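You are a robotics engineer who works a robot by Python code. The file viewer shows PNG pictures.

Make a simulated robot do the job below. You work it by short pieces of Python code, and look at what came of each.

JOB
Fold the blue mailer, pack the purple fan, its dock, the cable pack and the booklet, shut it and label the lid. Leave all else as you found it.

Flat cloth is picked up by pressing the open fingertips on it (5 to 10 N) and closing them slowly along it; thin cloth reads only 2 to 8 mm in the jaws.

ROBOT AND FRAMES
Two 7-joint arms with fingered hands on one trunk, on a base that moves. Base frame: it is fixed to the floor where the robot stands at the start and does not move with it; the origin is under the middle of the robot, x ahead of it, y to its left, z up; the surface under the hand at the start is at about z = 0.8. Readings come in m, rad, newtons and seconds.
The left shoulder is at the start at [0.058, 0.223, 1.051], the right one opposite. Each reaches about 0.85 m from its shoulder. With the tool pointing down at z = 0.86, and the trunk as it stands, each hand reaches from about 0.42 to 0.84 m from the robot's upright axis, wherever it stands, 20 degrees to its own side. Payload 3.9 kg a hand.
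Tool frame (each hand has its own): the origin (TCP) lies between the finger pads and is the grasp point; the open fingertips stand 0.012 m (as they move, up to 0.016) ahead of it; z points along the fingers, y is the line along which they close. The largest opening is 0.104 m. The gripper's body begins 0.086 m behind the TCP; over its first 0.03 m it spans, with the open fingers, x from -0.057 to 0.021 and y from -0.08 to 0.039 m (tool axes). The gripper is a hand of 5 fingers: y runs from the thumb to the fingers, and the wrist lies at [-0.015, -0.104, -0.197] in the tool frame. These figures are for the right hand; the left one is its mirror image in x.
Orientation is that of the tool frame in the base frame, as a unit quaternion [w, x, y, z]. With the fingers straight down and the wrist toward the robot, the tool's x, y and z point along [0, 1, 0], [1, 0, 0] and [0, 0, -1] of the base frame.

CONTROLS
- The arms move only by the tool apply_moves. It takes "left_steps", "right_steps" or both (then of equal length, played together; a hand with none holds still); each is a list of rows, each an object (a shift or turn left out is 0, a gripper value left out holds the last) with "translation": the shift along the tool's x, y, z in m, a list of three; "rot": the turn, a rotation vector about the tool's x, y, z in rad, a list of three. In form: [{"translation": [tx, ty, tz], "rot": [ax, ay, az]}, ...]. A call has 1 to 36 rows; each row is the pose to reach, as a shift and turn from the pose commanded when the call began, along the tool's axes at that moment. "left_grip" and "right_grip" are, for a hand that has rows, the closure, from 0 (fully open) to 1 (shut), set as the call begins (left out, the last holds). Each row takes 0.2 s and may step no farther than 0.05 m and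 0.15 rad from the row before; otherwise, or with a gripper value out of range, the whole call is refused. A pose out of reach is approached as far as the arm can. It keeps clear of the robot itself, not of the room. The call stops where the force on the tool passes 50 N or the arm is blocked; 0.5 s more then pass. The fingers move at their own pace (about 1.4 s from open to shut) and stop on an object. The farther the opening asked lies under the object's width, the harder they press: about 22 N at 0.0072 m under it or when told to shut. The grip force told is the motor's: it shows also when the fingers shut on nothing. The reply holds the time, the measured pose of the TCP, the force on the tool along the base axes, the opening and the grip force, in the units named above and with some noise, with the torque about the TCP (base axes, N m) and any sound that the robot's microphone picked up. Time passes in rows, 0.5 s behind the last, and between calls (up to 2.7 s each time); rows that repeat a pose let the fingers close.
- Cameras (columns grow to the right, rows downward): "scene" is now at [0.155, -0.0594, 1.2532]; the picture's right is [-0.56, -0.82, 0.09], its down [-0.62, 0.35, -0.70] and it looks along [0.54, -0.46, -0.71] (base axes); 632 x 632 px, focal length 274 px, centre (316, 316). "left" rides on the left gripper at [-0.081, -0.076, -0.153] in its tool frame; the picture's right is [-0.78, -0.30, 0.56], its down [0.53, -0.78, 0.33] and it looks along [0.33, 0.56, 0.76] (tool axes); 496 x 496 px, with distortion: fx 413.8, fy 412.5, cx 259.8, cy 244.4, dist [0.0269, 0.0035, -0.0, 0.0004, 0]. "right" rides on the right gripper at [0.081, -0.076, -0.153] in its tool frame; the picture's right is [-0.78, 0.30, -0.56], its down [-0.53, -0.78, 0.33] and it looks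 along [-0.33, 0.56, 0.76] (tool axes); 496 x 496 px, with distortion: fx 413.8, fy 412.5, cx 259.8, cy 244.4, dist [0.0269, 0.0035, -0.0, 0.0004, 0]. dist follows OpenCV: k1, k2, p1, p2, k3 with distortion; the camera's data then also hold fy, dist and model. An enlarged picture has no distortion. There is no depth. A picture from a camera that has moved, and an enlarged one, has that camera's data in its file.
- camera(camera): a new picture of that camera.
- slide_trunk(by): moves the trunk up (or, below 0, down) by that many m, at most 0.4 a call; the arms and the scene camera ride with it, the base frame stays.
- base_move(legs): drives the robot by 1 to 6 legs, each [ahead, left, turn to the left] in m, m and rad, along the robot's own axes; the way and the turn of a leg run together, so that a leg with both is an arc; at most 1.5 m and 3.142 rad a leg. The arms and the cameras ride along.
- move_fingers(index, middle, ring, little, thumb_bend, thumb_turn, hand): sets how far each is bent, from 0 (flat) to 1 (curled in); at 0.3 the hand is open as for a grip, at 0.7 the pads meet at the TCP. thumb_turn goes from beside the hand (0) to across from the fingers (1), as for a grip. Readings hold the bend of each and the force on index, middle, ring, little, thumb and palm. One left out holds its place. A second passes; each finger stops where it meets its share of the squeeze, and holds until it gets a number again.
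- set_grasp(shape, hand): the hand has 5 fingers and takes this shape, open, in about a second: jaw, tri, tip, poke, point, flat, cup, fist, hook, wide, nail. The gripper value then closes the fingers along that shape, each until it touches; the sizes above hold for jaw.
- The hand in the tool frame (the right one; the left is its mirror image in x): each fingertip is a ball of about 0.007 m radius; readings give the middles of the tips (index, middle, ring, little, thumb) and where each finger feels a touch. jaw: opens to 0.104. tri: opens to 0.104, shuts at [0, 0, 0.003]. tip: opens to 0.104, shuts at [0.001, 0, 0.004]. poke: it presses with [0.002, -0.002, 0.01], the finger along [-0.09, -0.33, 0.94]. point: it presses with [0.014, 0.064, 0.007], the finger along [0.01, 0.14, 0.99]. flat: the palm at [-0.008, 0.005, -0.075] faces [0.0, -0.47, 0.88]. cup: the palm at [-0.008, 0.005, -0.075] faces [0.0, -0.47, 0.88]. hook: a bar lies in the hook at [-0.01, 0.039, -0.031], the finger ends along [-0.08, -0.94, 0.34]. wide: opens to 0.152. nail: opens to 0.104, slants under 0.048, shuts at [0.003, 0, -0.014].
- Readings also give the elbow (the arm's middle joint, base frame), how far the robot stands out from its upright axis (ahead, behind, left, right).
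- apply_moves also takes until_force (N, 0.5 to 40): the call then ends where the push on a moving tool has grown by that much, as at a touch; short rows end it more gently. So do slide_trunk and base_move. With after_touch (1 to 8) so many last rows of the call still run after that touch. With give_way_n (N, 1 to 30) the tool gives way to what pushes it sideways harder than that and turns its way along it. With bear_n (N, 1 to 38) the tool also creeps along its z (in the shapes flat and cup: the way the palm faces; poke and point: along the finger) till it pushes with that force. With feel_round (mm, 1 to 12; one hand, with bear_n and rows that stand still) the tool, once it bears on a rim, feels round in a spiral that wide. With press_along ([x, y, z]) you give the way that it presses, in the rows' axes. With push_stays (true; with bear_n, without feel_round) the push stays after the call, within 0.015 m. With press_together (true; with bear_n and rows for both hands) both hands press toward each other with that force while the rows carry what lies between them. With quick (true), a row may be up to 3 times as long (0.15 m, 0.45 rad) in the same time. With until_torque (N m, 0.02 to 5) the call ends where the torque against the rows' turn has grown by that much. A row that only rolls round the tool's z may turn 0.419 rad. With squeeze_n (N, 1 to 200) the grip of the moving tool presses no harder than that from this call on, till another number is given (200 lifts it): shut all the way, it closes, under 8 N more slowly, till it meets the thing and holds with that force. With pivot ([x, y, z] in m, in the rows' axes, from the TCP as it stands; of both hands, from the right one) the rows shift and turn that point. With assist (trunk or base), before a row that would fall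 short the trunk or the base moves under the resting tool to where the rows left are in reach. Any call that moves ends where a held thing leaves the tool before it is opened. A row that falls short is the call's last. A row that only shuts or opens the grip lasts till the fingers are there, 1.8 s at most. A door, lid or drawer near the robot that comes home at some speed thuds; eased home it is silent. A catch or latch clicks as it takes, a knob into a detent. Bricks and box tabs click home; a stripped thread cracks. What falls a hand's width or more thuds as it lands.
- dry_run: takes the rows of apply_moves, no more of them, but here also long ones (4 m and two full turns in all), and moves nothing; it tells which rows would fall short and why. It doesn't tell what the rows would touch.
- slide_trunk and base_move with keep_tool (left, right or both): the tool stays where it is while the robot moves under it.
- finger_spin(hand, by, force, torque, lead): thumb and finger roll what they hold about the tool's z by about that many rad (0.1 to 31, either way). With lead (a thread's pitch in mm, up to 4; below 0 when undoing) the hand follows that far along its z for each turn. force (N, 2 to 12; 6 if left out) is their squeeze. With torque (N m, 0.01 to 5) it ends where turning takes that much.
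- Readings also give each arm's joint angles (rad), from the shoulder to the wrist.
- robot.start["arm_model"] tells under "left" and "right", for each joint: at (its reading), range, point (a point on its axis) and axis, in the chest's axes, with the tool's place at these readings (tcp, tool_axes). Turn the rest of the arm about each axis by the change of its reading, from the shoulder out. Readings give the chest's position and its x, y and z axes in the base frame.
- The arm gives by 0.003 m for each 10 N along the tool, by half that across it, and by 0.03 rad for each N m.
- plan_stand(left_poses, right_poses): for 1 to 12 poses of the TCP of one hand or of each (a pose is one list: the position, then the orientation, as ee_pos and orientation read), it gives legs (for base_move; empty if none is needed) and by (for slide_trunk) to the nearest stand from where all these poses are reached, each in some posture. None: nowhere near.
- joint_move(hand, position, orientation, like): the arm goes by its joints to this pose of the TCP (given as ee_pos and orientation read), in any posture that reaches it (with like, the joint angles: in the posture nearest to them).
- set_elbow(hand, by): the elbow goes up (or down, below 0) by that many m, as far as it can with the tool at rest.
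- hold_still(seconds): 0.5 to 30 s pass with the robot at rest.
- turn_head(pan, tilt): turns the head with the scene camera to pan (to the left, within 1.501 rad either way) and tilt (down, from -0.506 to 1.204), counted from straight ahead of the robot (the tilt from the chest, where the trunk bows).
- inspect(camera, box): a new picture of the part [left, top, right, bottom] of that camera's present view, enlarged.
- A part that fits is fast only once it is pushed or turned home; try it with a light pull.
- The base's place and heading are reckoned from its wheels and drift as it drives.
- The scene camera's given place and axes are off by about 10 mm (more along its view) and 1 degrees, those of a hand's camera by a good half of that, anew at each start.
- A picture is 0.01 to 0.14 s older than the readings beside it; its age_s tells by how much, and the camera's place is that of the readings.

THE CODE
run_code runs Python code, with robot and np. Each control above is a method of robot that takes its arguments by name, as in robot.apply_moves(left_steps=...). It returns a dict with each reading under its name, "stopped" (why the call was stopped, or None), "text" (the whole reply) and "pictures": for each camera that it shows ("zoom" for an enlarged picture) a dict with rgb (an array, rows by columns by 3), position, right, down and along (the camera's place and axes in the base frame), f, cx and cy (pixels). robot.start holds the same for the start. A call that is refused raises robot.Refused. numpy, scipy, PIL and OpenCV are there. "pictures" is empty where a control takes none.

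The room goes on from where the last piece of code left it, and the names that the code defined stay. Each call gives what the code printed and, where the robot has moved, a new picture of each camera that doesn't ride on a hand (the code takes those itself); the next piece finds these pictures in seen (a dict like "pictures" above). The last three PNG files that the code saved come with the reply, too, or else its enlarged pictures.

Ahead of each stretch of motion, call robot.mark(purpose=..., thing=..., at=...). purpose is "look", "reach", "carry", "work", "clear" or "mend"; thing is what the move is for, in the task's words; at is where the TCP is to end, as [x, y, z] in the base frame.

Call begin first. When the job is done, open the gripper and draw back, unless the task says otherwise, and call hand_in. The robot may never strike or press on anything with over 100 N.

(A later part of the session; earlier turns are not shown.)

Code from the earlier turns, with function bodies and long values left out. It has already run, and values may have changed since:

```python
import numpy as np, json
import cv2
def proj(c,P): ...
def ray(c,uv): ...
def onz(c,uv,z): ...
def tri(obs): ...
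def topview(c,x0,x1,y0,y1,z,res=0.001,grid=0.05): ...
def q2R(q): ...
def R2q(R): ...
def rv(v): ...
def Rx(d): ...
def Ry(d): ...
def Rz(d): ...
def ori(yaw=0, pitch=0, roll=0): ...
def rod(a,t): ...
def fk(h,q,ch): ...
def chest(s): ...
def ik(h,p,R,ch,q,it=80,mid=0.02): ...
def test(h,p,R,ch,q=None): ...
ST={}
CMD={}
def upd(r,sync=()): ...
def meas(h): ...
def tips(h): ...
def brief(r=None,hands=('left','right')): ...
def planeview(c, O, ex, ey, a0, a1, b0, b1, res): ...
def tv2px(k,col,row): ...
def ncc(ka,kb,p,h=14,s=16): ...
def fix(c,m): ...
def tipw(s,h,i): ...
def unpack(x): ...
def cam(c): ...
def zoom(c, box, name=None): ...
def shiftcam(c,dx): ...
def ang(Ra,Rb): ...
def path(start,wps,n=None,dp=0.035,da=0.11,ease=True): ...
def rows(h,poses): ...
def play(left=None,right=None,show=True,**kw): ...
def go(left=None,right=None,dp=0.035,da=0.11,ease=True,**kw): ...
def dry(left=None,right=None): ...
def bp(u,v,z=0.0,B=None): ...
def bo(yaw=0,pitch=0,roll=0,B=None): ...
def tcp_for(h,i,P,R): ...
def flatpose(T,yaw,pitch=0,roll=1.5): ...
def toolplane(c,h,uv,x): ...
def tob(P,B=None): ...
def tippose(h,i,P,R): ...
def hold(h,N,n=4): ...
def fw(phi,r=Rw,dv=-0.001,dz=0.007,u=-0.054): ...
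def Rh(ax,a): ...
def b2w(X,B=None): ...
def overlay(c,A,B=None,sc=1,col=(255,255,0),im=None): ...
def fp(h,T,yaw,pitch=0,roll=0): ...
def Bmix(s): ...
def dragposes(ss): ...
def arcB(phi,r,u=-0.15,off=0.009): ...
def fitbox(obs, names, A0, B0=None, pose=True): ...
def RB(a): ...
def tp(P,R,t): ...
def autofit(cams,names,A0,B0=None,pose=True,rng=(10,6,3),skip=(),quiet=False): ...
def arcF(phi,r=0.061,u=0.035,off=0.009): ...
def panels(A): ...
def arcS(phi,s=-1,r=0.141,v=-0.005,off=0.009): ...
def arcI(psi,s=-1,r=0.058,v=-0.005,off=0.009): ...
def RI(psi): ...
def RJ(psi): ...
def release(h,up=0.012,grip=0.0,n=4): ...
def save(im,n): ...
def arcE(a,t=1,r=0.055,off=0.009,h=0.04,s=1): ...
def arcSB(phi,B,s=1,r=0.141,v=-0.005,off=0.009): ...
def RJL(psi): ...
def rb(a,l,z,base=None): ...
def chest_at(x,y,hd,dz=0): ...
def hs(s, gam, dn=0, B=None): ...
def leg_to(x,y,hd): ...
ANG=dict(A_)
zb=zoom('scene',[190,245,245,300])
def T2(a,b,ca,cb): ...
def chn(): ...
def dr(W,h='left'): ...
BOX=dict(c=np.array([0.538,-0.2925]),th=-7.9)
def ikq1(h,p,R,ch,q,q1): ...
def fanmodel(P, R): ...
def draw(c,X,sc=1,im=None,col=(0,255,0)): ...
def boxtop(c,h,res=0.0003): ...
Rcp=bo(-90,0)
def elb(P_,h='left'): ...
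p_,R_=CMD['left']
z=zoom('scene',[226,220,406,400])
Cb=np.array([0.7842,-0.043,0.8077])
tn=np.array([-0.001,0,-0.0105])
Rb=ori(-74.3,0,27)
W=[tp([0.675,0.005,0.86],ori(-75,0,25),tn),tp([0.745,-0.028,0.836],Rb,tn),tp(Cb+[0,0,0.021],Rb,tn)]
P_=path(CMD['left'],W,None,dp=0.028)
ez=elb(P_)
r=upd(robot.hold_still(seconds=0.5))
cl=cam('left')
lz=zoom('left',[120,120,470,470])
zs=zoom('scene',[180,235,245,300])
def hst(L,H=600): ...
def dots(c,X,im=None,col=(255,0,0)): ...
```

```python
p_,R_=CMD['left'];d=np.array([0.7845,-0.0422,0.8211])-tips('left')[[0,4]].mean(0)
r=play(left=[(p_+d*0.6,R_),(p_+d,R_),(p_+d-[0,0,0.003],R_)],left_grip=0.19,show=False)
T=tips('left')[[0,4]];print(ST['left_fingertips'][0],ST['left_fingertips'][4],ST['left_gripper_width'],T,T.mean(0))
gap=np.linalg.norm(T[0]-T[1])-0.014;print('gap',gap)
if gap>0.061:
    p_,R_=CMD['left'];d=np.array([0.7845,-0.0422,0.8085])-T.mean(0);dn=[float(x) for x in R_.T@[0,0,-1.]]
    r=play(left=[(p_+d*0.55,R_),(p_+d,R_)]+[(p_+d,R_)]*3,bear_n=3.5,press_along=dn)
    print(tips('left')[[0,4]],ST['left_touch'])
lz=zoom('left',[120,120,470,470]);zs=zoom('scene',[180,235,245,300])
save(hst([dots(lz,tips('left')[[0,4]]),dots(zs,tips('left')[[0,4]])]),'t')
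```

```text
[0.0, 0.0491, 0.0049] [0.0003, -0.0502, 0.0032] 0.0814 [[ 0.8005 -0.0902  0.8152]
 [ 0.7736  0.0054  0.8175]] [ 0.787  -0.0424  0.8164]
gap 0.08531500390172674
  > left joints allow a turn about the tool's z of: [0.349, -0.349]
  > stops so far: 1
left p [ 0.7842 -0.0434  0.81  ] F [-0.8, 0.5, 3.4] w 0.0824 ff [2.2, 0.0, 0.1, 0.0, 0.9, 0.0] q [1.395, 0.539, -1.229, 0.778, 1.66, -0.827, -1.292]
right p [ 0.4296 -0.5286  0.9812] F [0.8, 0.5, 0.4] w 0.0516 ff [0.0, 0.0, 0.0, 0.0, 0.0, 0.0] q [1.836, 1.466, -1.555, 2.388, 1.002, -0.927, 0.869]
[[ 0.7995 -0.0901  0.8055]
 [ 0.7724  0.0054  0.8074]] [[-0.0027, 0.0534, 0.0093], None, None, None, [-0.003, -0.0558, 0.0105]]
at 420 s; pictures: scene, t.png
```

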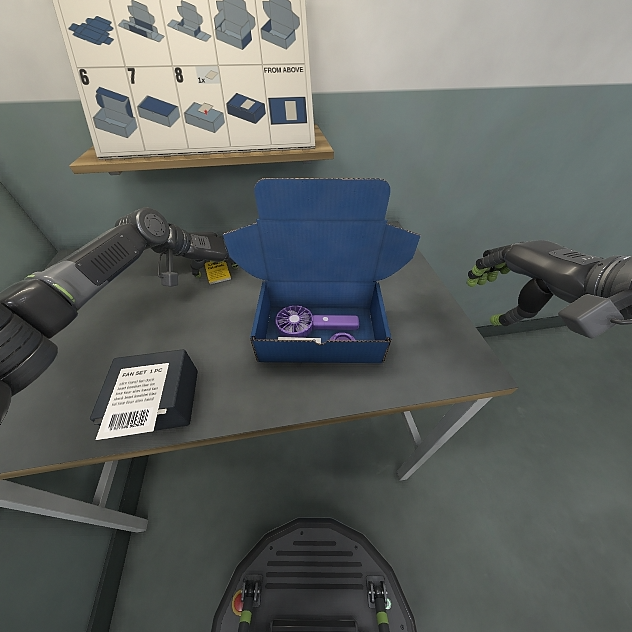

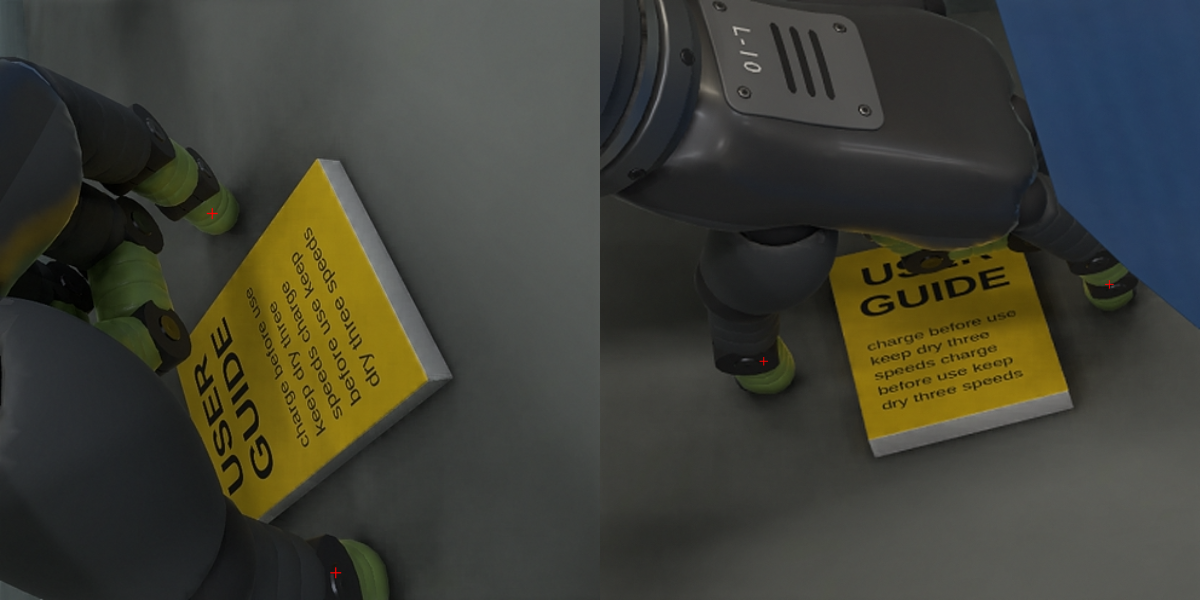

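```python
r=play(left=[CMD['left']]*7,left_grip=1.0,squeeze_n=7,bear_n=4,press_along=dn)
print(tips('left')[[0,4]],ST['left_touch'],ST['left_fingertips'],ST['left_grasp_force'])
lz=zoom('left',[120,120,470,470]);zs=zoom('scene',[180,235,245,300])
save(hst([dots(lz,tips('left')[[0,4]]),dots(zs,tips('left')[[0,4]])]),'t')
```

```text
> left joints allow a turn about the tool's z of: [0.349, -0.349]
  > stops so far: 1
left p [ 0.7828 -0.0432  0.8076] F [0.3, -0.8, -0.7] w 0.0319 ff [0.0, 0.1, 0.1, 0.0, 0.0, 0.0] q [1.391, 0.538, -1.229, 0.775, 1.662, -0.827, -1.297]
right p [ 0.4298 -0.5285  0.9814] F [-1.0, 0.2, 0.5] w 0.0516 ff [0.1, 0.0, 0.1, 0.0, 0.1, 0.0] q [1.836, 1.468, -1.553, 2.389, 1.002, -0.927, 0.869]
[[ 0.7806 -0.0652  0.819 ]
 [ 0.7677 -0.0231  0.8203]] [[-0.0027, 0.0534, 0.0093], None, None, None, [-0.003, -0.0558, 0.0105]] [[-0.0019, 0.0205, -0.0139], [0.0087, -0.0037, -0.0477], [0.0248, -0.0076, -0.0558], [0.036, -0.0078, -0.0623], [-0.0024, -0.0235, -0.0154]] 0.0
at 422 s; pictures: scene, t.png
```

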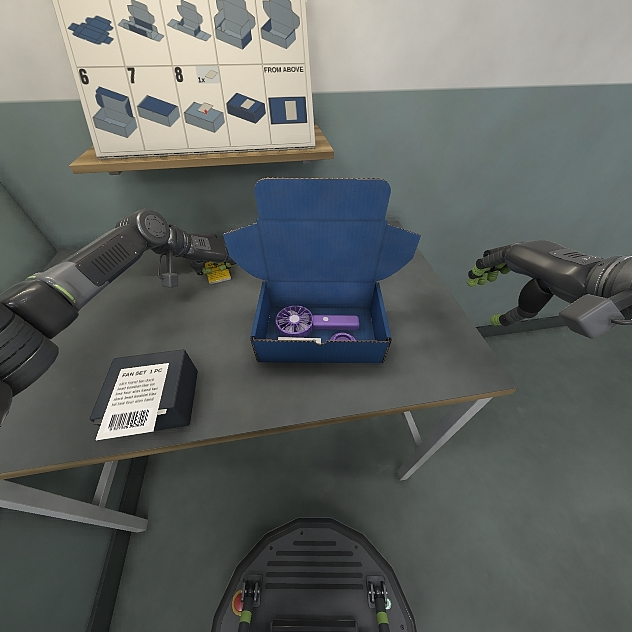

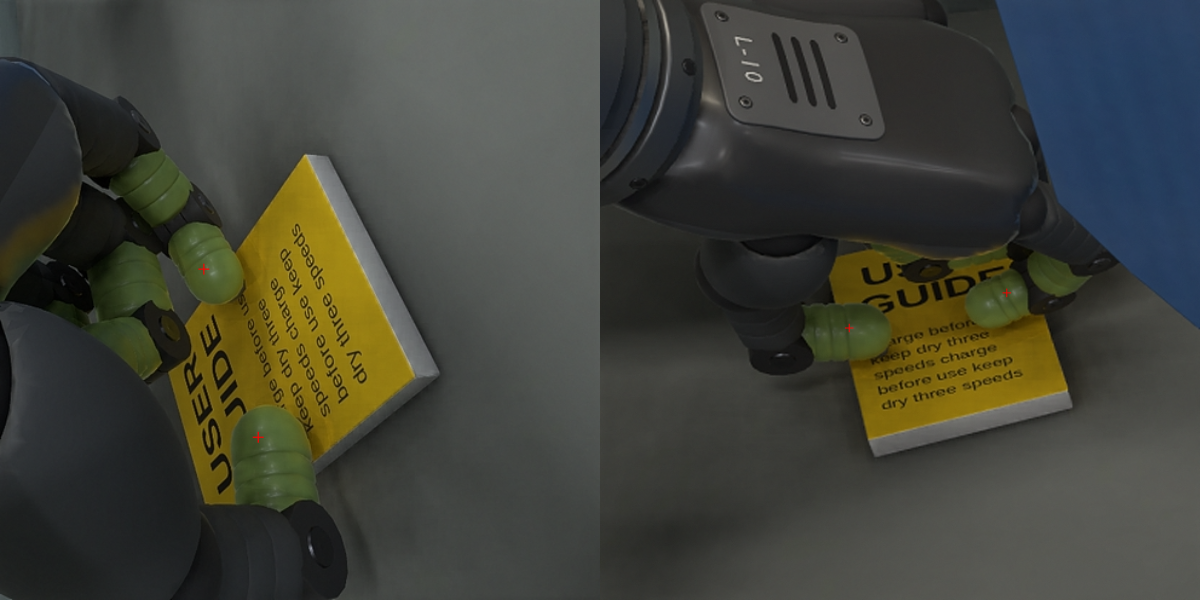

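```python
robot.mark(purpose='mend',thing='booklet (grip anew)',at=[0.785,-0.042,0.81])
p_,R_=CMD['left']
r=play(left=[(p_+[0,0,0.01],R_),(p_+[0,0,0.018],R_)],show=False);CMD['left']=meas('left')
r=upd(robot.set_grasp(shape='tip',hand='left'));print(ST['left_fingertips'],ST['left_gripper_width'])
p_,R_=CMD['left']
r=play(left=[(p_-[0,0,0.002*i],R_) for i in (1,2,3)],left_grip=0.355,squeeze_n=200,show=False)
T=tips('left')[[0,4]];print(ST['left_fingertips'][0],ST['left_fingertips'][4],ST['left_gripper_width'],T,T.mean(0))
gap=np.linalg.norm(T[0]-T[1])-0.014;print('gap',gap)
lz=zoom('left',[120,120,470,470]);zs=zoom('scene',[180,235,245,300]);cl=cam('left')
save(hst([dots(lz,tips('left')[[0,4]]),dots(zs,tips('left')[[0,4]]),topview(cl,0.71,0.86,-0.11,0.02,0.807,0.00025,0.05)]),'t')
```

```text
[[0.0008, 0.0572, 0.0028], [0.0087, -0.0037, -0.0477], [0.0248, -0.0076, -0.0558], [0.036, -0.0078, -0.0623], [-0.0011, -0.0568, 0.0021]] 0.0976
[-0.0013, 0.0401, 0.0033] [-0.0001, -0.0407, 0.0028] 0.0642 [[ 0.7936 -0.0809  0.8143]
 [ 0.7728 -0.0029  0.8155]] [ 0.7832 -0.0419  0.8149]
gap 0.06681045724409682
at 426 s; pictures: scene, t.png
```

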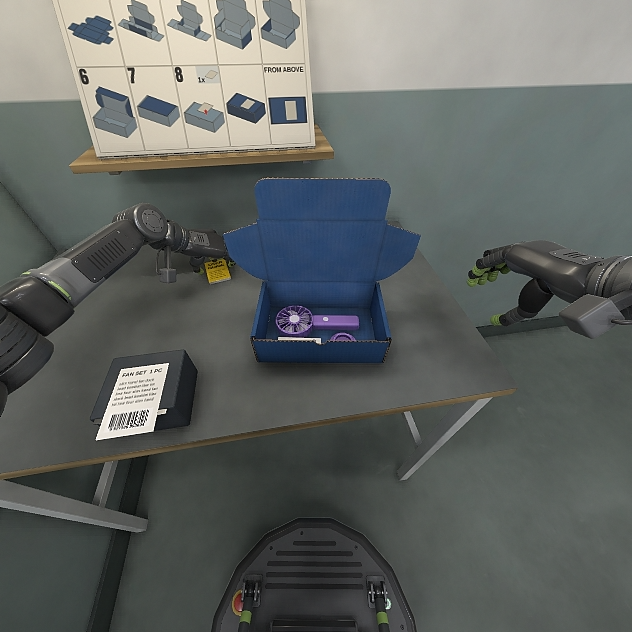

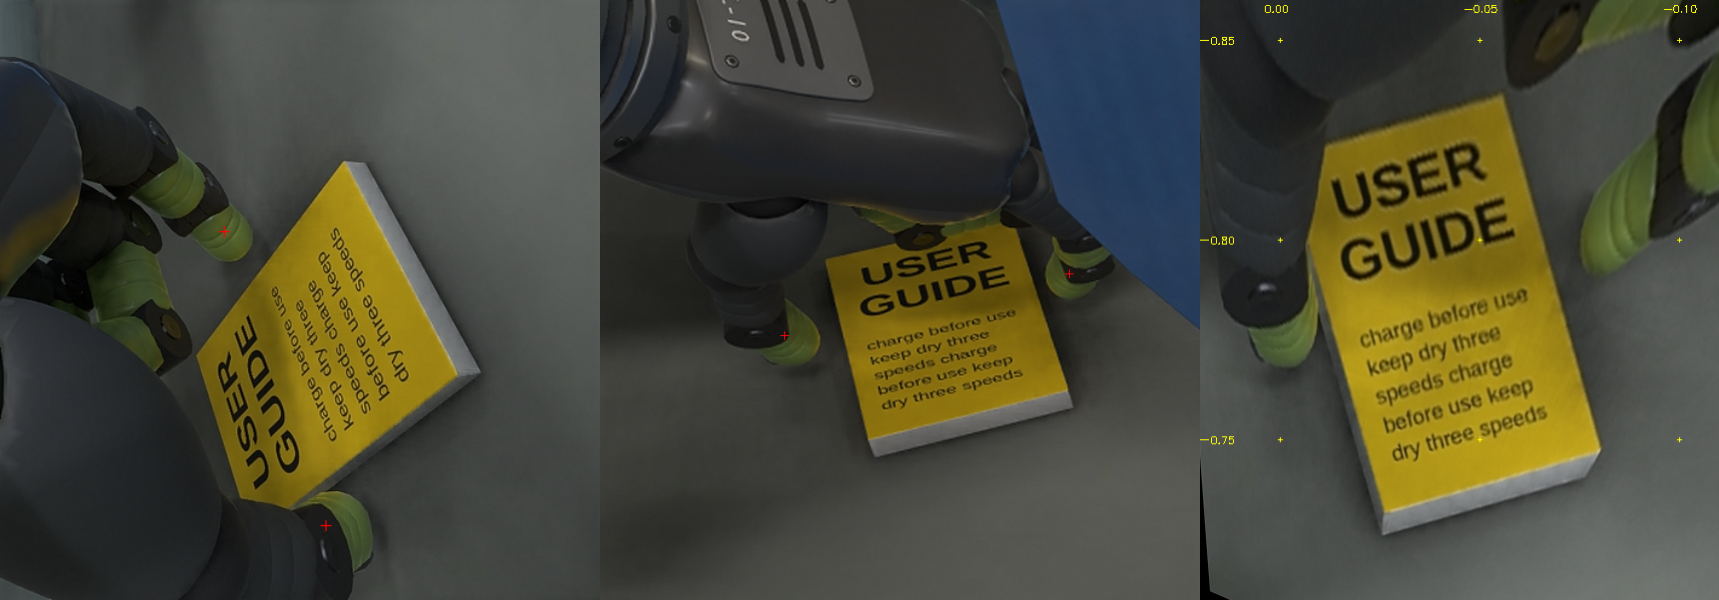

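```python
p_,R_=CMD['left'];d=np.array([0.7838,-0.0415,0.8075])-T.mean(0);dn=[float(x) for x in R_.T@[0,0,-1.]]
r=play(left=[(p_+d*0.6,R_)]+[(p_+d,R_)]*3,bear_n=4,press_along=dn)
print(tips('left')[[0,4]])
r=play(left=[CMD['left']]*5,left_grip=1.0,squeeze_n=7,bear_n=4,press_along=dn)
print(tips('left')[[0,4]],ST['left_touch'],ST['left_fingertips'][0],ST['left_fingertips'][4],ST['left_grasp_force'])
if 0.046<ST['left_gripper_width']<0.06 and ST['left_grasp_force']>3:
    robot.mark(purpose='carry',thing='booklet',at=[float(x) for x in bp(0.04,0.02,0.032)])
    p_,R_=CMD['left']
    r=play(left=[(p_+[-dx,dx*0.3,dz],R_) for dx,dz in ((0,0.004),(0,0.009),(0.002,0.016),(0.008,0.023))])
    print(tips('left')[[0,4]],ST['left_touch'])
lz=zoom('left',[120,120,470,470]);zs=zoom('scene',[180,235,245,300])
save(hst([dots(lz,tips('left')[[0,4]]),dots(zs,tips('left')[[0,4]])]),'t')
```

```text
> left joints allow a turn about the tool's z of: [0.349, -0.349]
  > stops so far: 1
left p [ 0.7825 -0.0441  0.8114] F [-2.5, -0.1, 6.8] w 0.0697 ff [2.7, 0.0, 0.0, 0.0, 3.9, 0.1] q [1.391, 0.536, -1.213, 0.773, 1.653, -0.834, -1.297]
right p [ 0.4291 -0.5298  0.9806] F [0.8, -0.4, 0.1] w 0.0516 ff [0.0, 0.0, 0.1, 0.1, 0.0, 0.0] q [1.836, 1.466, -1.555, 2.386, 1.0, -0.927, 0.869]
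[[ 0.7942 -0.0823  0.8074]
 [ 0.7731 -0.0032  0.8084]]
  > left joints allow a turn about the tool's z of: [0.349, -0.349]
  > stops so far: 1
left p [ 0.7836 -0.0439  0.811 ] F [0.0, -0.8, 3.4] w 0.0501 ff [7.4, 0.0, 0.0, 0.0, 6.2, 0.1] q [1.393, 0.534, -1.213, 0.771, 1.653, -0.834, -1.299]
right p [ 0.4299 -0.5295  0.9826] F [0.4, 0.0, -0.2] w 0.0516 ff [0.0, 0.1, 0.0, 0.1, 0.0, 0.0] q [1.836, 1.468, -1.553, 2.388, 1.002, -0.927, 0.869]
[[ 0.795  -0.0758  0.8082]
 [ 0.7774 -0.0119  0.8089]] [[-0.0001, 0.0292, 0.0061], None, None, None, [0.0004, -0.028, 0.0066]] [0.0009, 0.0338, 0.0037] [0.0013, -0.0325, 0.003] 6.6
STOPPED: stopped in row 4 (left hand): the held thing left the tool; the commanded pose is now the measured one
  > left joints allow a turn about the tool's z of: [0.349, -0.349]
  > stops so far: 1
  > stopped in row 4 (left hand): the held thing left the tool; the commanded pose is now the measured one
left p [ 0.7801 -0.0416  0.8273] F [-0.2, 0.6, 0.3] w 0.0234 ff [0.0, 0.0, 0.0, 0.0, 0.1, 0.1] q [1.41, 0.564, -1.213, 0.829, 1.628, -0.86, -1.246]
right p [ 0.4305 -0.5302  0.9815] F [-0.2, -0.1, 0.0] w 0.0516 ff [0.1, 0.1, 0.0, 0.1, 0.1, 0.1] q [1.836, 1.468, -1.553, 2.388, 1.002, -0.927, 0.869]
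[[ 0.7864 -0.0582  0.8235]
 [ 0.7769 -0.0223  0.8243]] [[-0.0001, 0.0292, 0.0061], None, None, None, [0.0004, -0.028, 0.0066]]
at 430 s; pictures: scene, t.png
```

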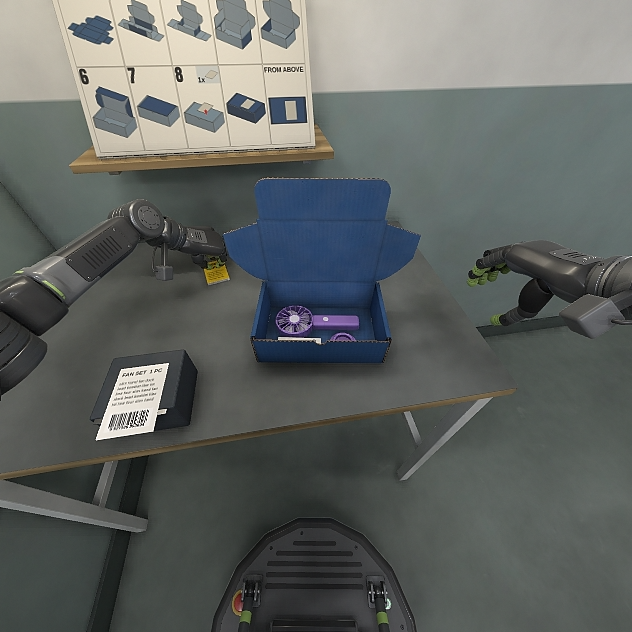

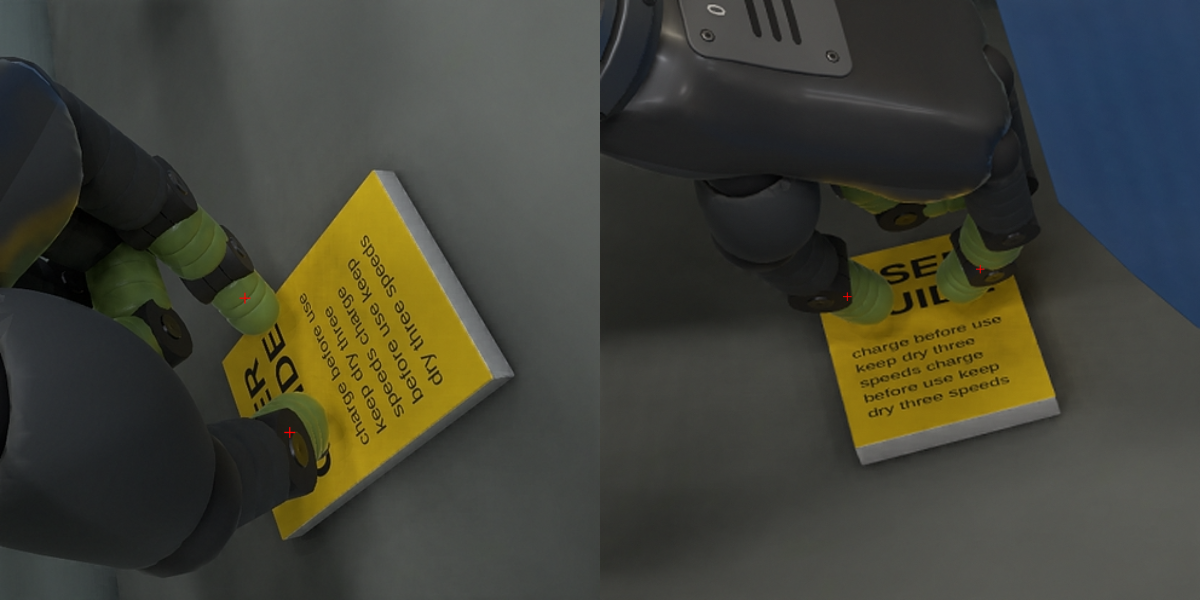

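```python
cl=cam('left');cs=cam('scene');zs=zoom('scene',[190,245,245,300]);ze=zoom('scene',[0,400,160,560])
save(hst([topview(cl,0.71,0.86,-0.11,0.02,0.806,0.00025,0.05),topview(zs,0.71,0.86,-0.11,0.02,0.806,0.00025,0.05),topview(ze,0.27,0.42,0.08,0.28,0.8,0.00025,0.05)]),'t')
tt=np.array([0,0,0.003])
Ws=[tp([0.792,-0.036,0.8085],ori(-74,0,27),tt),tp([0.72,0.005,0.8085],ori(-74,0,17),tt),tp([0.62,0.095,0.8085],ori(-74,0,3),tt),tp([0.50,0.17,0.8085],ori(-74,0,0),tt),tp([0.35,0.185,0.8085],ori(-76,0,0),tt),tp([0.305,0.175,0.803],ori(-76,0,0),tt)]
P_=path(CMD['left'],Ws,None,dp=0.03);print(len(P_),dr(P_));print(np.round(elb(P_)[::3],3))
print(dr(P_+[(np.array([0.33,0.175,0.88]),ori(-76,0)),(np.array([0.45,0.13,0.92]),ori(-80,0)),(np.array([0.53,-0.02,0.92]),ori(-88,0)),(bp(0.04,-0.01,0.11),bo(-90,0)),(bp(0.04,-0.01,0.03),bo(-90,0))]))
```

```text
22 every row is in reach
[[0.394 0.112 1.014 0.513]
 [0.367 0.17  1.013 0.708]
 [0.329 0.222 1.017 0.9  ]
 [0.283 0.266 1.026 1.093]
 [0.214 0.308 1.05  1.35 ]
 [0.146 0.33  1.093 1.61 ]
 [0.087 0.33  1.142 1.847]
 [0.047 0.32  1.173 2.006]]
every row is in reach
at 430 s; pictures: scene, t.png
```

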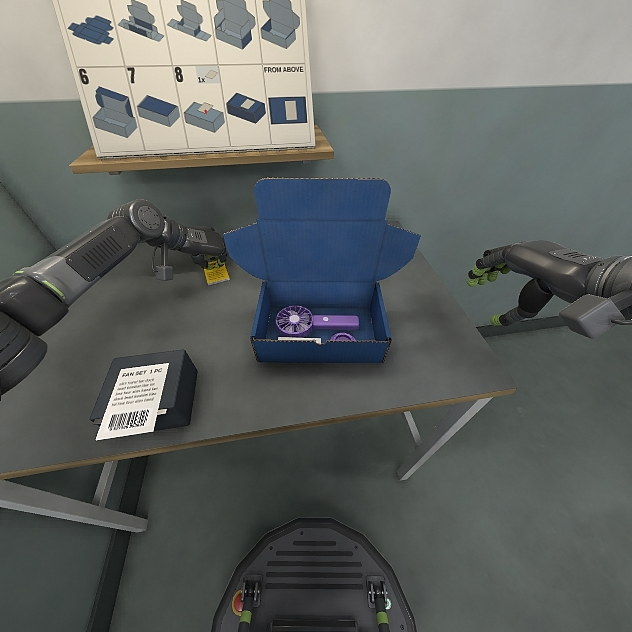

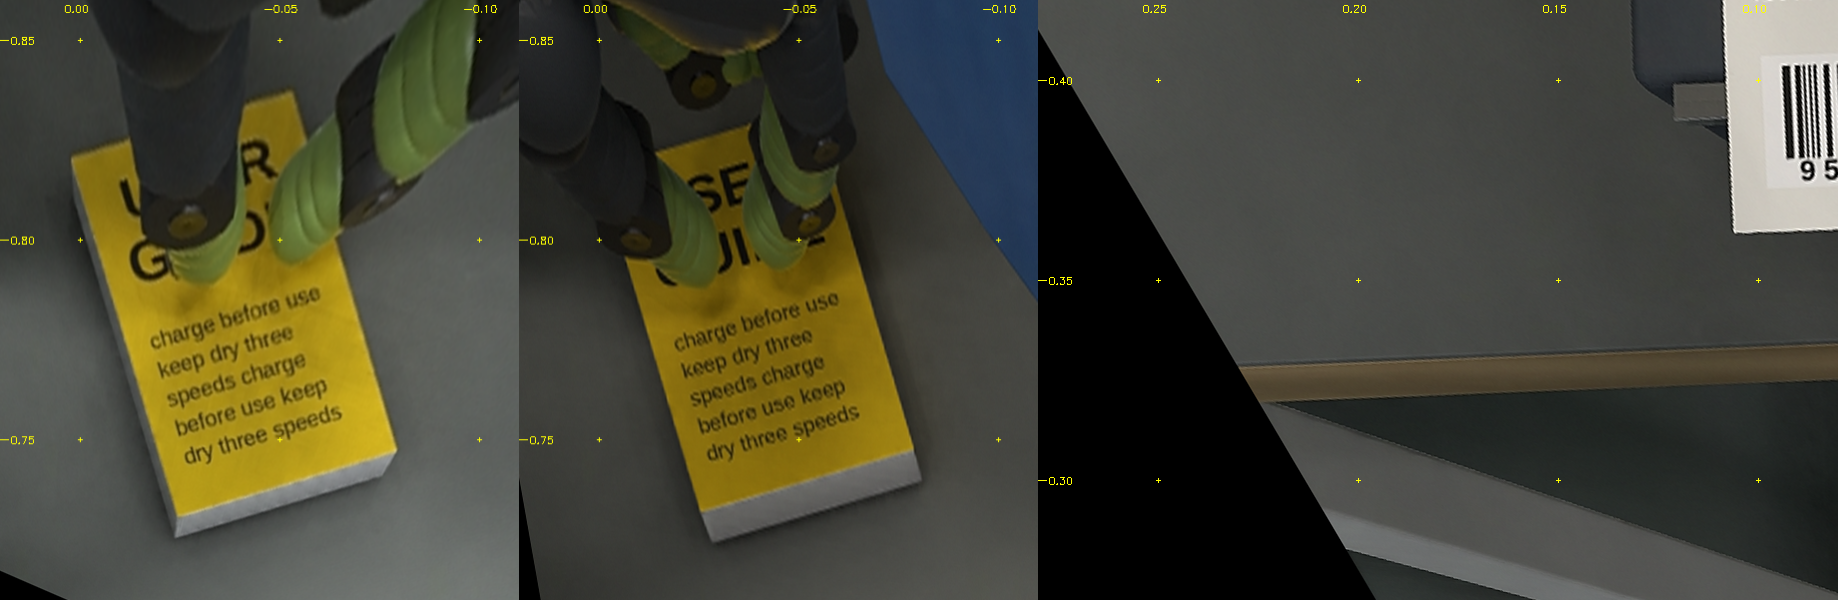

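```python
robot.mark(purpose='mend',thing='booklet (grip anew to slide it to the table edge)',at=[0.7955,-0.035,0.811])
Rb=ori(-73.8,0,27);p1,_=tp([0.7945,-0.0355,0.8235],Rb,tt)
r=play(left=[(p1,Rb)]*4,left_grip=0.33,squeeze_n=200,show=False)
T=tips('left')[[0,4]];gap=np.linalg.norm(T[0]-T[1])-0.014;print(gap,T.mean(0))
assert gap>0.062
d=np.array([0.7945,-0.0355,0.8085])-T.mean(0);dn=[float(x) for x in Rb.T@[0,0,-1.]]
r=play(left=[(p1+d*0.5,Rb)]+[(p1+d,Rb)]*3,bear_n=3.5,press_along=dn,show=False)
r=play(left=[CMD['left']]*4,left_grip=1.0,squeeze_n=4.5,bear_n=3.5,press_along=dn)
print(tips('left')[[0,4]],ST['left_touch'],ST['left_grasp_force'])
if 0.046<ST['left_gripper_width']<0.06:
    zt=tips('left')[[0,4]].mean(0)[2]
    Ws=[tp([0.72,0.008,zt],ori(-74,0,17),tt),tp([0.625,0.09,zt],ori(-76,0,4),tt),tp([0.56,0.14,zt],ori(-78,0,0),tt)]
    robot.mark(purpose='carry',thing='booklet (slide to the table edge)',at=[0.36,0.185,0.811])
    r=play(left=path(CMD['left'],Ws,None,dp=0.022),bear_n=3.5,press_along=[float(x) for x in CMD['left'][1].T@[0,0,-1.]])
    print(tips('left')[[0,4]],ST['left_touch'],ST['left_elbow'])
cl=cam('left');save(cv2.resize(cl['rgb'],(744,744)),'l')
```

```text
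0.07250976823457567 [ 0.7925 -0.0336  0.8229]
  > left joints allow a turn about the tool's z of: [0.175, -0.349]
  > stops so far: 1
left p [ 0.7935 -0.0379  0.8095] F [-1.6, -0.7, 3.5] w 0.0534 ff [2.3, 0.1, 0.0, 0.0, 2.8, 0.0] q [1.398, 0.49, -1.169, 0.665, 1.658, -0.855, -1.36]
right p [ 0.4294 -0.5301  0.9818] F [0.3, 0.3, 0.0] w 0.0516 ff [0.0, 0.1, 0.0, 0.0, 0.1, 0.1] q [1.836, 1.468, -1.553, 2.388, 1.002, -0.927, 0.869]
[[ 0.8056 -0.0687  0.8073]
 [ 0.7856 -0.0026  0.8073]] [[-0.0009, 0.0304, 0.0081], None, None, None, [-0.0013, -0.0357, 0.0088]] 3.1
STOPPED: stopped in row 14 (left hand): the held thing left the tool; the commanded pose is now the measured one
  > left joints allow a turn about the tool's z of: [1.745, -3.84]
  > stops so far: 1
  > stopped in row 14 (left hand): the held thing left the tool; the commanded pose is now the measured one
left p [0.6056 0.1089 0.8192] F [0.2, -0.8, 0.5] w 0.0273 ff [0.0, 0.0, 0.0, 0.0, 0.0, 0.1] q [1.208, 1.056, -1.044, 1.204, 1.897, -1.279, -1.216]
right p [ 0.4305 -0.5274  0.9817] F [-0.9, -0.4, 0.2] w 0.0516 ff [0.0, 0.1, 0.1, 0.1, 0.0, 0.0] q [1.836, 1.466, -1.555, 2.388, 1.002, -0.927, 0.869]
[[0.6092 0.0918 0.816 ]
 [0.6015 0.1266 0.8177]] [[-0.0009, 0.0304, 0.0081], None, None, None, [-0.0013, -0.0357, 0.0088]] [0.2844, 0.2593, 1.0197]
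at 438 s; pictures: scene, l.png
```

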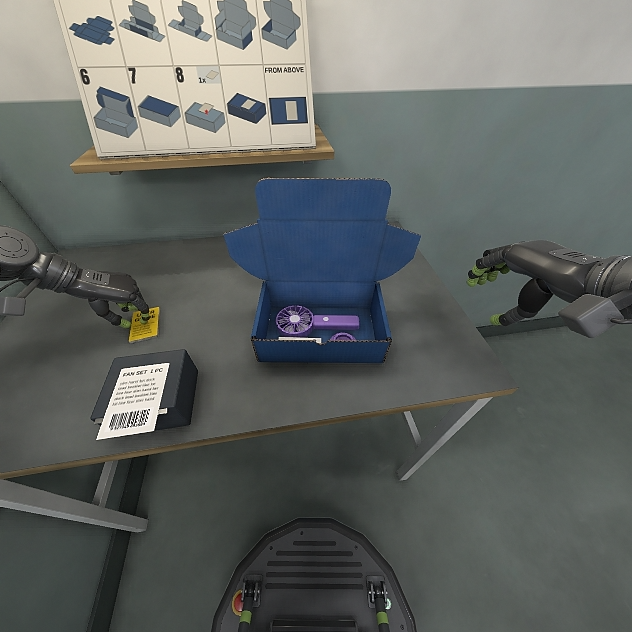

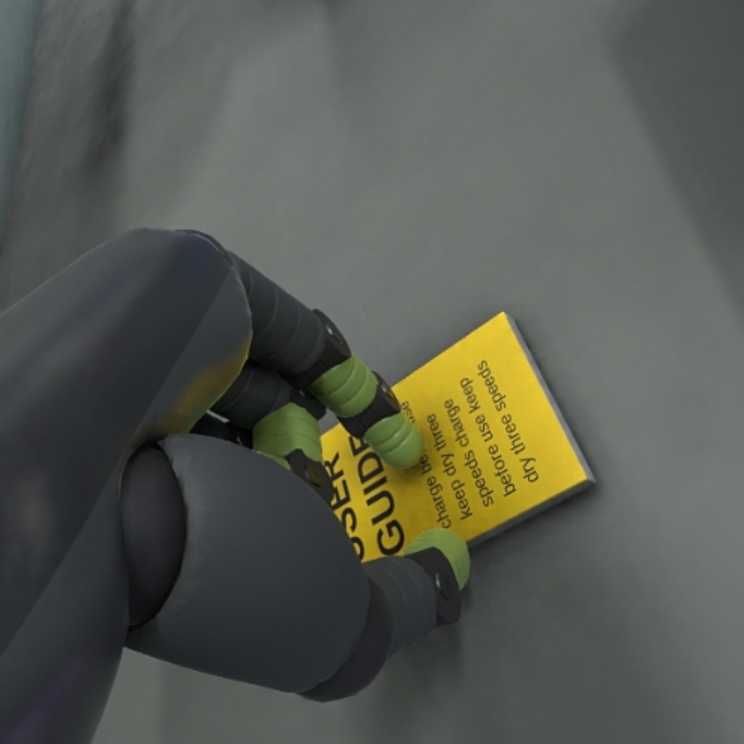

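```python
cl=cam('left');zs=zoom('scene',[115,292,175,352])
save(hst([topview(cl,0.54,0.69,0.03,0.17,0.806,0.00025,0.05),topview(zs,0.54,0.69,0.03,0.17,0.806,0.00025,0.05)]),'t')
def yellow(c,z,x0,x1,y0,y1,res=0.0005):
    im=topview(c,x0,x1,y0,y1,z,res,0).astype(int);m=((im[...,0]+im[...,1])/2-im[...,2]>70)&(im[...,0]>im[...,1]-5)
    ii,jj=np.nonzero(m);P=np.c_[x1-ii*res,y1-jj*res].astype(np.float32)
    (cx,cy),(a,b),an=cv2.minAreaRect(P*1000)
    if a<b: a,b,an=b,a,an+90
    return np.array([cx,cy])/1000,round(a,1),round(b,1),round((an+90)%180-90,1)
print(yellow(cl,0.806,0.54,0.69,0.03,0.17),yellow(zs,0.806,0.54,0.69,0.03,0.17))
```

```text
(array([0.604 , 0.0954]), 78.5, 57.4, 11.3) (array([0.611 , 0.0966]), 89.5, 55.8, 11.3)
at 438 s; pictures: t.png
```

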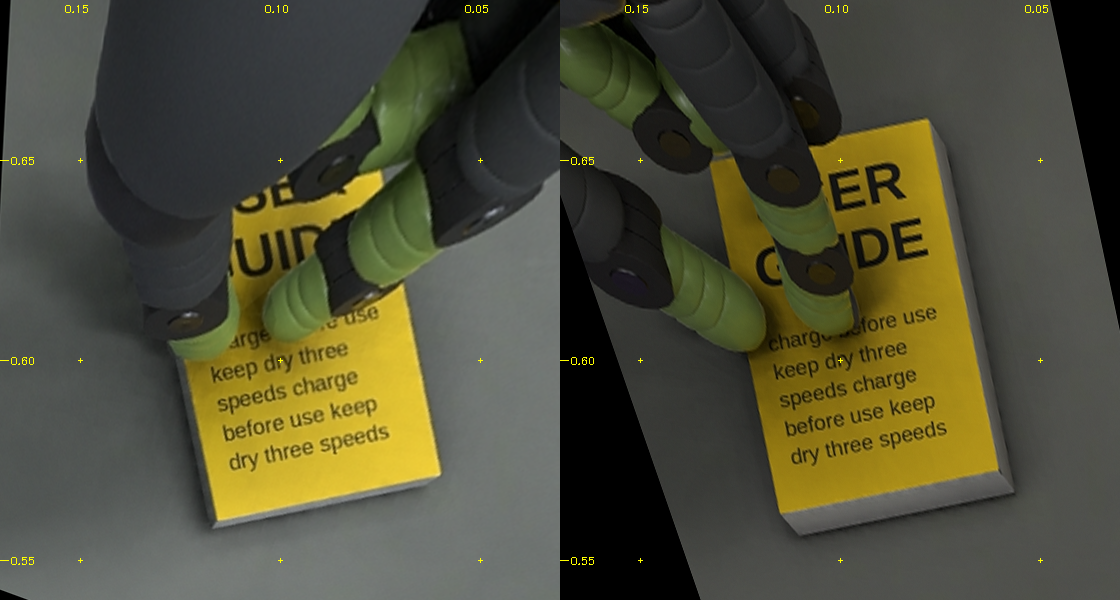

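```python
robot.mark(purpose='mend',thing='booklet (grip anew to slide it on)',at=[0.623,0.0985,0.811])
Rb=ori(-78.7,0,0);p0,R0=CMD['left'];p1,_=tp([0.623,0.0985,0.8215],Rb,tt)
r=play(left=[((p0+p1)/2+[0,0,0.003],Rb)]+[(p1,Rb)]*3,left_grip=0.33,squeeze_n=200,show=False)
T=tips('left')[[0,4]];gap=np.linalg.norm(T[0]-T[1])-0.014;print(gap,T.mean(0))
assert gap>0.062
d=np.array([0.623,0.0985,0.8085])-T.mean(0)
r=play(left=[(p1+d*0.5,Rb)]+[(p1+d,Rb)]*2,bear_n=4,show=False)
r=play(left=[CMD['left']]*5,left_grip=1.0,squeeze_n=3.5,bear_n=5)
print(tips('left')[[0,4]],ST['left_touch'],ST['left_grasp_force'])
if 0.046<ST['left_gripper_width']<0.06:
    zt=tips('left')[[0,4]].mean(0)[2]
    Ws=[tp([0.555,0.152,zt],ori(-80,0,0),tt),tp([0.47,0.183,zt],ori(-82,0,0),tt),tp([0.364,0.188,zt],ori(-84,0,0),tt)]
    robot.mark(purpose='carry',thing='booklet (slide to the table edge)',at=[0.364,0.188,0.811])
    r=play(left=path(CMD['left'],Ws,None,dp=0.017),bear_n=8)
    print(tips('left')[[0,4]],ST['left_touch'],ST['left_elbow'])
cl=cam('left');zs=zoom('scene',[20,410,120,510])
save(hst([cl['rgb'],topview(cl,0.28,0.42,0.12,0.26,0.806,0.00025,0.05),topview(zs,0.28,0.42,0.12,0.26,0.806,0.00025,0.05)]),'t')
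```

```text
0.07220464024633477 [0.624  0.0996 0.8208]
  > left joints allow a turn about the tool's z of: [0.698, -4.189]
  > stops so far: 1
left p [0.6225 0.0973 0.8113] F [0.2, -1.0, 6.2] w 0.0619 ff [3.3, 0.0, 0.1, 0.1, 1.8, 0.0] q [1.246, 0.939, -1.04, 1.03, 1.89, -1.368, -1.29]
right p [ 0.4293 -0.5288  0.9822] F [-0.2, -0.6, -0.1] w 0.0516 ff [0.0, 0.0, 0.0, 0.0, 0.1, 0.0] q [1.836, 1.466, -1.555, 2.388, 1.002, -0.927, 0.869]
[[0.6297 0.0616 0.8076]
 [0.6145 0.1386 0.8075]] [[-0.0031, 0.0398, 0.0122], None, None, None, [-0.0039, -0.0472, 0.011]] 0.1
at 442 s; pictures: scene, t.png
```

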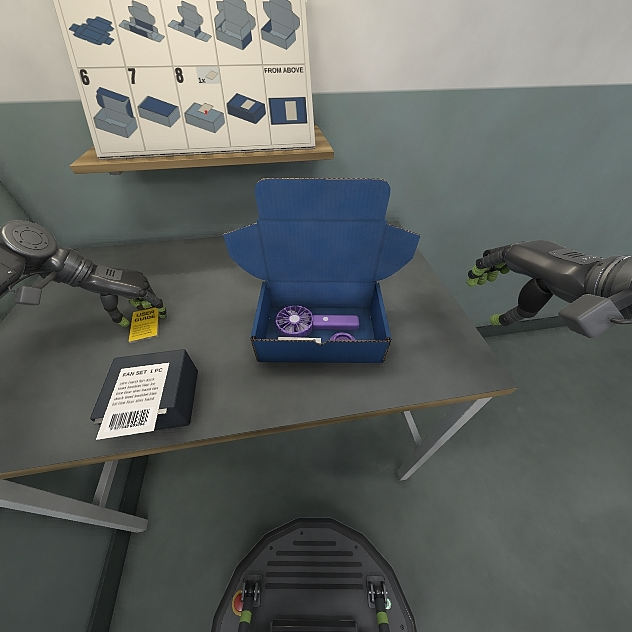

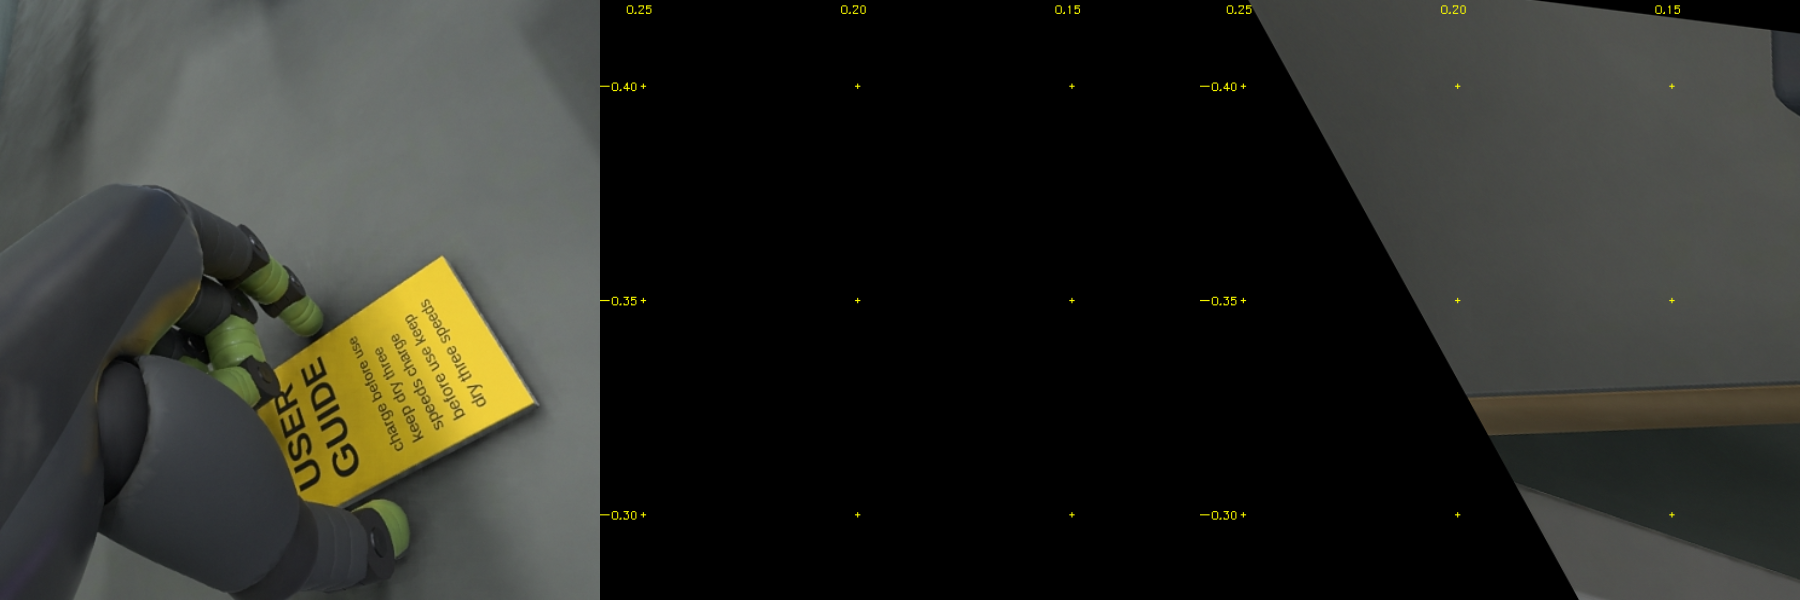

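```python
r=play(left=[CMD['left']]*3,left_grip=1.0,squeeze_n=4.5,bear_n=5)
print(tips('left')[[0,4]],ST['left_touch'],ST['left_grasp_force'])
if 0.046<ST['left_gripper_width']<0.057:
    zt=tips('left')[[0,4]].mean(0)[2]
    Ws=[tp([0.555,0.152,zt],ori(-80,0,0),tt),tp([0.47,0.183,zt],ori(-82,0,0),tt),tp([0.364,0.188,zt],ori(-84,0,0),tt)]
    robot.mark(purpose='carry',thing='booklet (slide to the table edge)',at=[0.364,0.188,0.811])
    r=play(left=path(CMD['left'],Ws,None,dp=0.017),bear_n=9)
    print(tips('left')[[0,4]],ST['left_touch'],ST['left_elbow'])
cl=cam('left');zs=zoom('scene',[20,410,120,510])
save(hst([cl['rgb'],topview(cl,0.28,0.42,0.12,0.26,0.806,0.00025,0.05),topview(zs,0.28,0.42,0.12,0.26,0.806,0.00025,0.05)]),'t')
```

```text
> left joints allow a turn about the tool's z of: [0.698, -4.189]
  > stops so far: 1
left p [0.6226 0.0971 0.8113] F [1.0, -2.0, 4.9] w 0.0605 ff [3.9, 0.0, 0.1, 0.0, 1.3, 0.0] q [1.244, 0.939, -1.04, 1.03, 1.892, -1.367, -1.29]
right p [ 0.4294 -0.5288  0.9821] F [0.1, 0.3, 0.2] w 0.0516 ff [0.0, 0.1, 0.1, 0.0, 0.1, 0.1] q [1.836, 1.466, -1.555, 2.388, 1.002, -0.927, 0.869]
[[0.63   0.0635 0.8077]
 [0.615  0.139  0.8083]] [[-0.0022, 0.0371, 0.0122], None, None, None, [-0.0037, -0.0473, 0.0112]] 0.1
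at 443 s; pictures: scene, t.png
```

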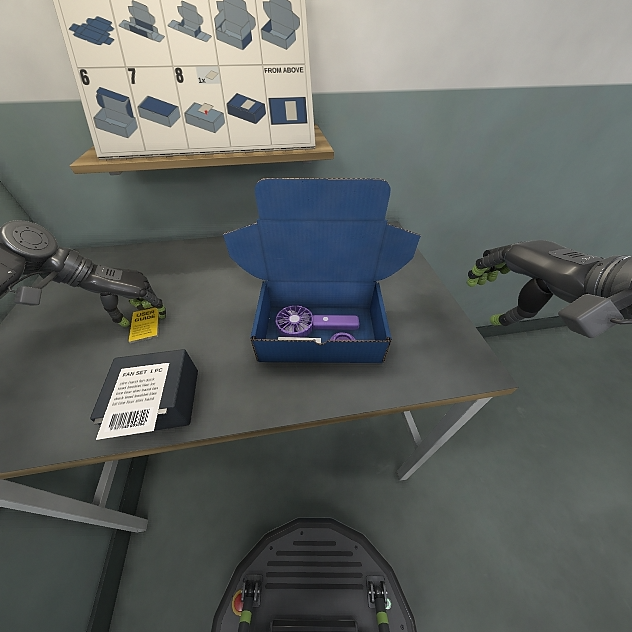

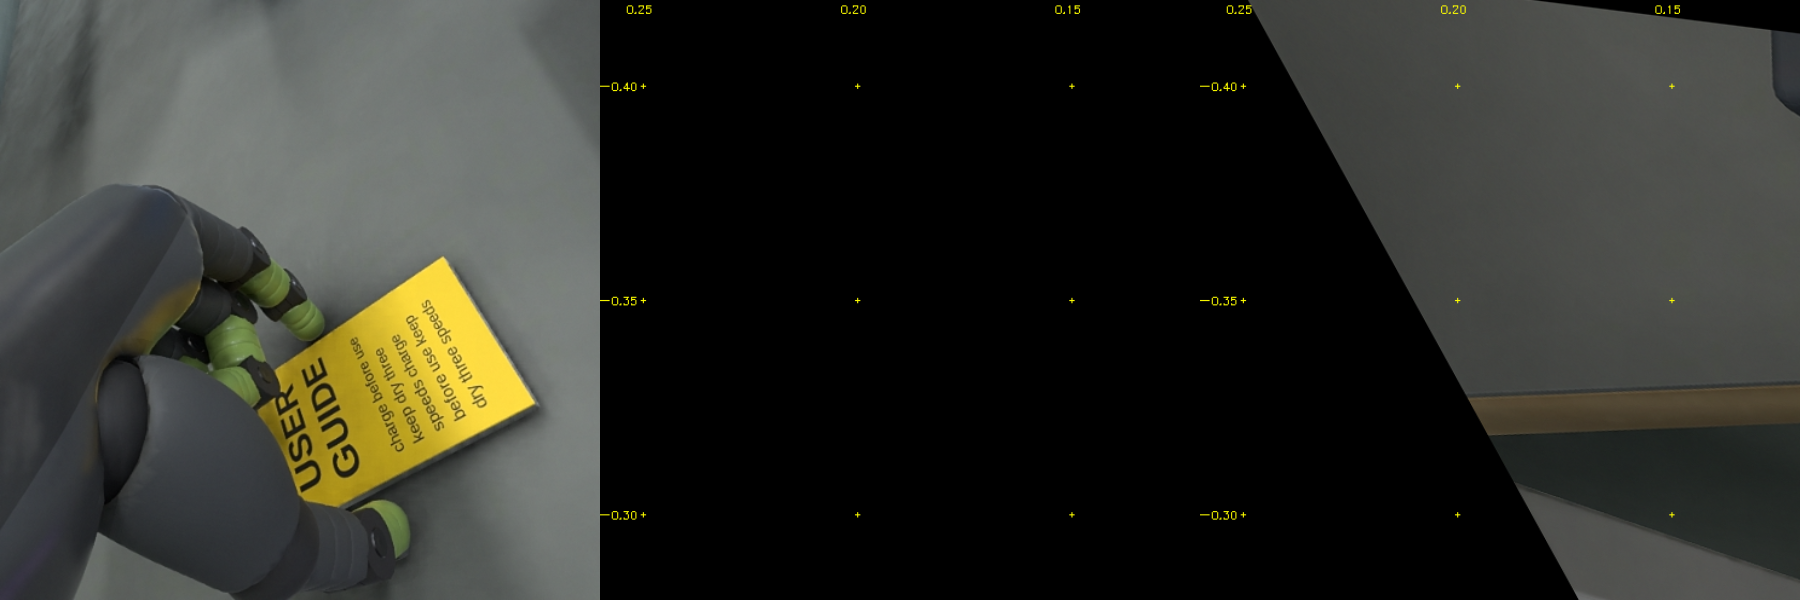

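```python
c=cam('scene'); save(c['rgb'],'s.png')
cl=cam('left'); save(cl['rgb'],'l.png')
print(ST.keys())
```

```text
dict_keys(['stopped', 'text', 't', 'left_ee_pos', 'left_orientation', 'left_force', 'left_ft_torque', 'left_gripper_width', 'left_grasp_force', 'left_shape', 'left_bend', 'left_finger forces', 'left_fingertips', 'left_joint angles', 'left_elbow', 'right_ee_pos', 'right_orientation', 'right_force', 'right_ft_torque', 'right_gripper_width', 'right_grasp_force', 'right_shape', 'right_bend', 'right_finger forces', 'right_fingertips', 'right_joint angles', 'right_elbow', 'trunk travel left (down, up)', 'robot x, y, heading', 'stands out', 'chest position', 'chest axes', 'head pan, tilt', "left joints allow a turn about the tool's z of", "right joints allow a turn about the tool's z of", 'left_touch', 'stopped in row 5 (left hand)', 'stopped in row 8 (left hand)', 'right_touch', 'stopped in row 6 (right hand)', 'left_mean force', 'left_still pressing with', 'right_mean force', 'stopped in row 3 (right hand)', 'stopped in row 8 (right hand)', 'stopped in row 4 (right hand)', 'stopped in row 4 (left hand)', 'stopped in row 7 (right hand)', 'stopped in row 7 (left hand)', 'heard', 'right_still pressing with', 'left hand out of reach, approached as far as the arm can', 'the left forearm leant on something, up to 15 N', 'stops so far', 'stopped in row 12 (left hand)', 'the left forearm leant on something, up to 11 N', 'stopped in row 3 (left hand)', 'stopped in row 6 (left hand)', 'stopped in row 14 (left hand)'])
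at 443 s; pictures: s.png, l.png
```

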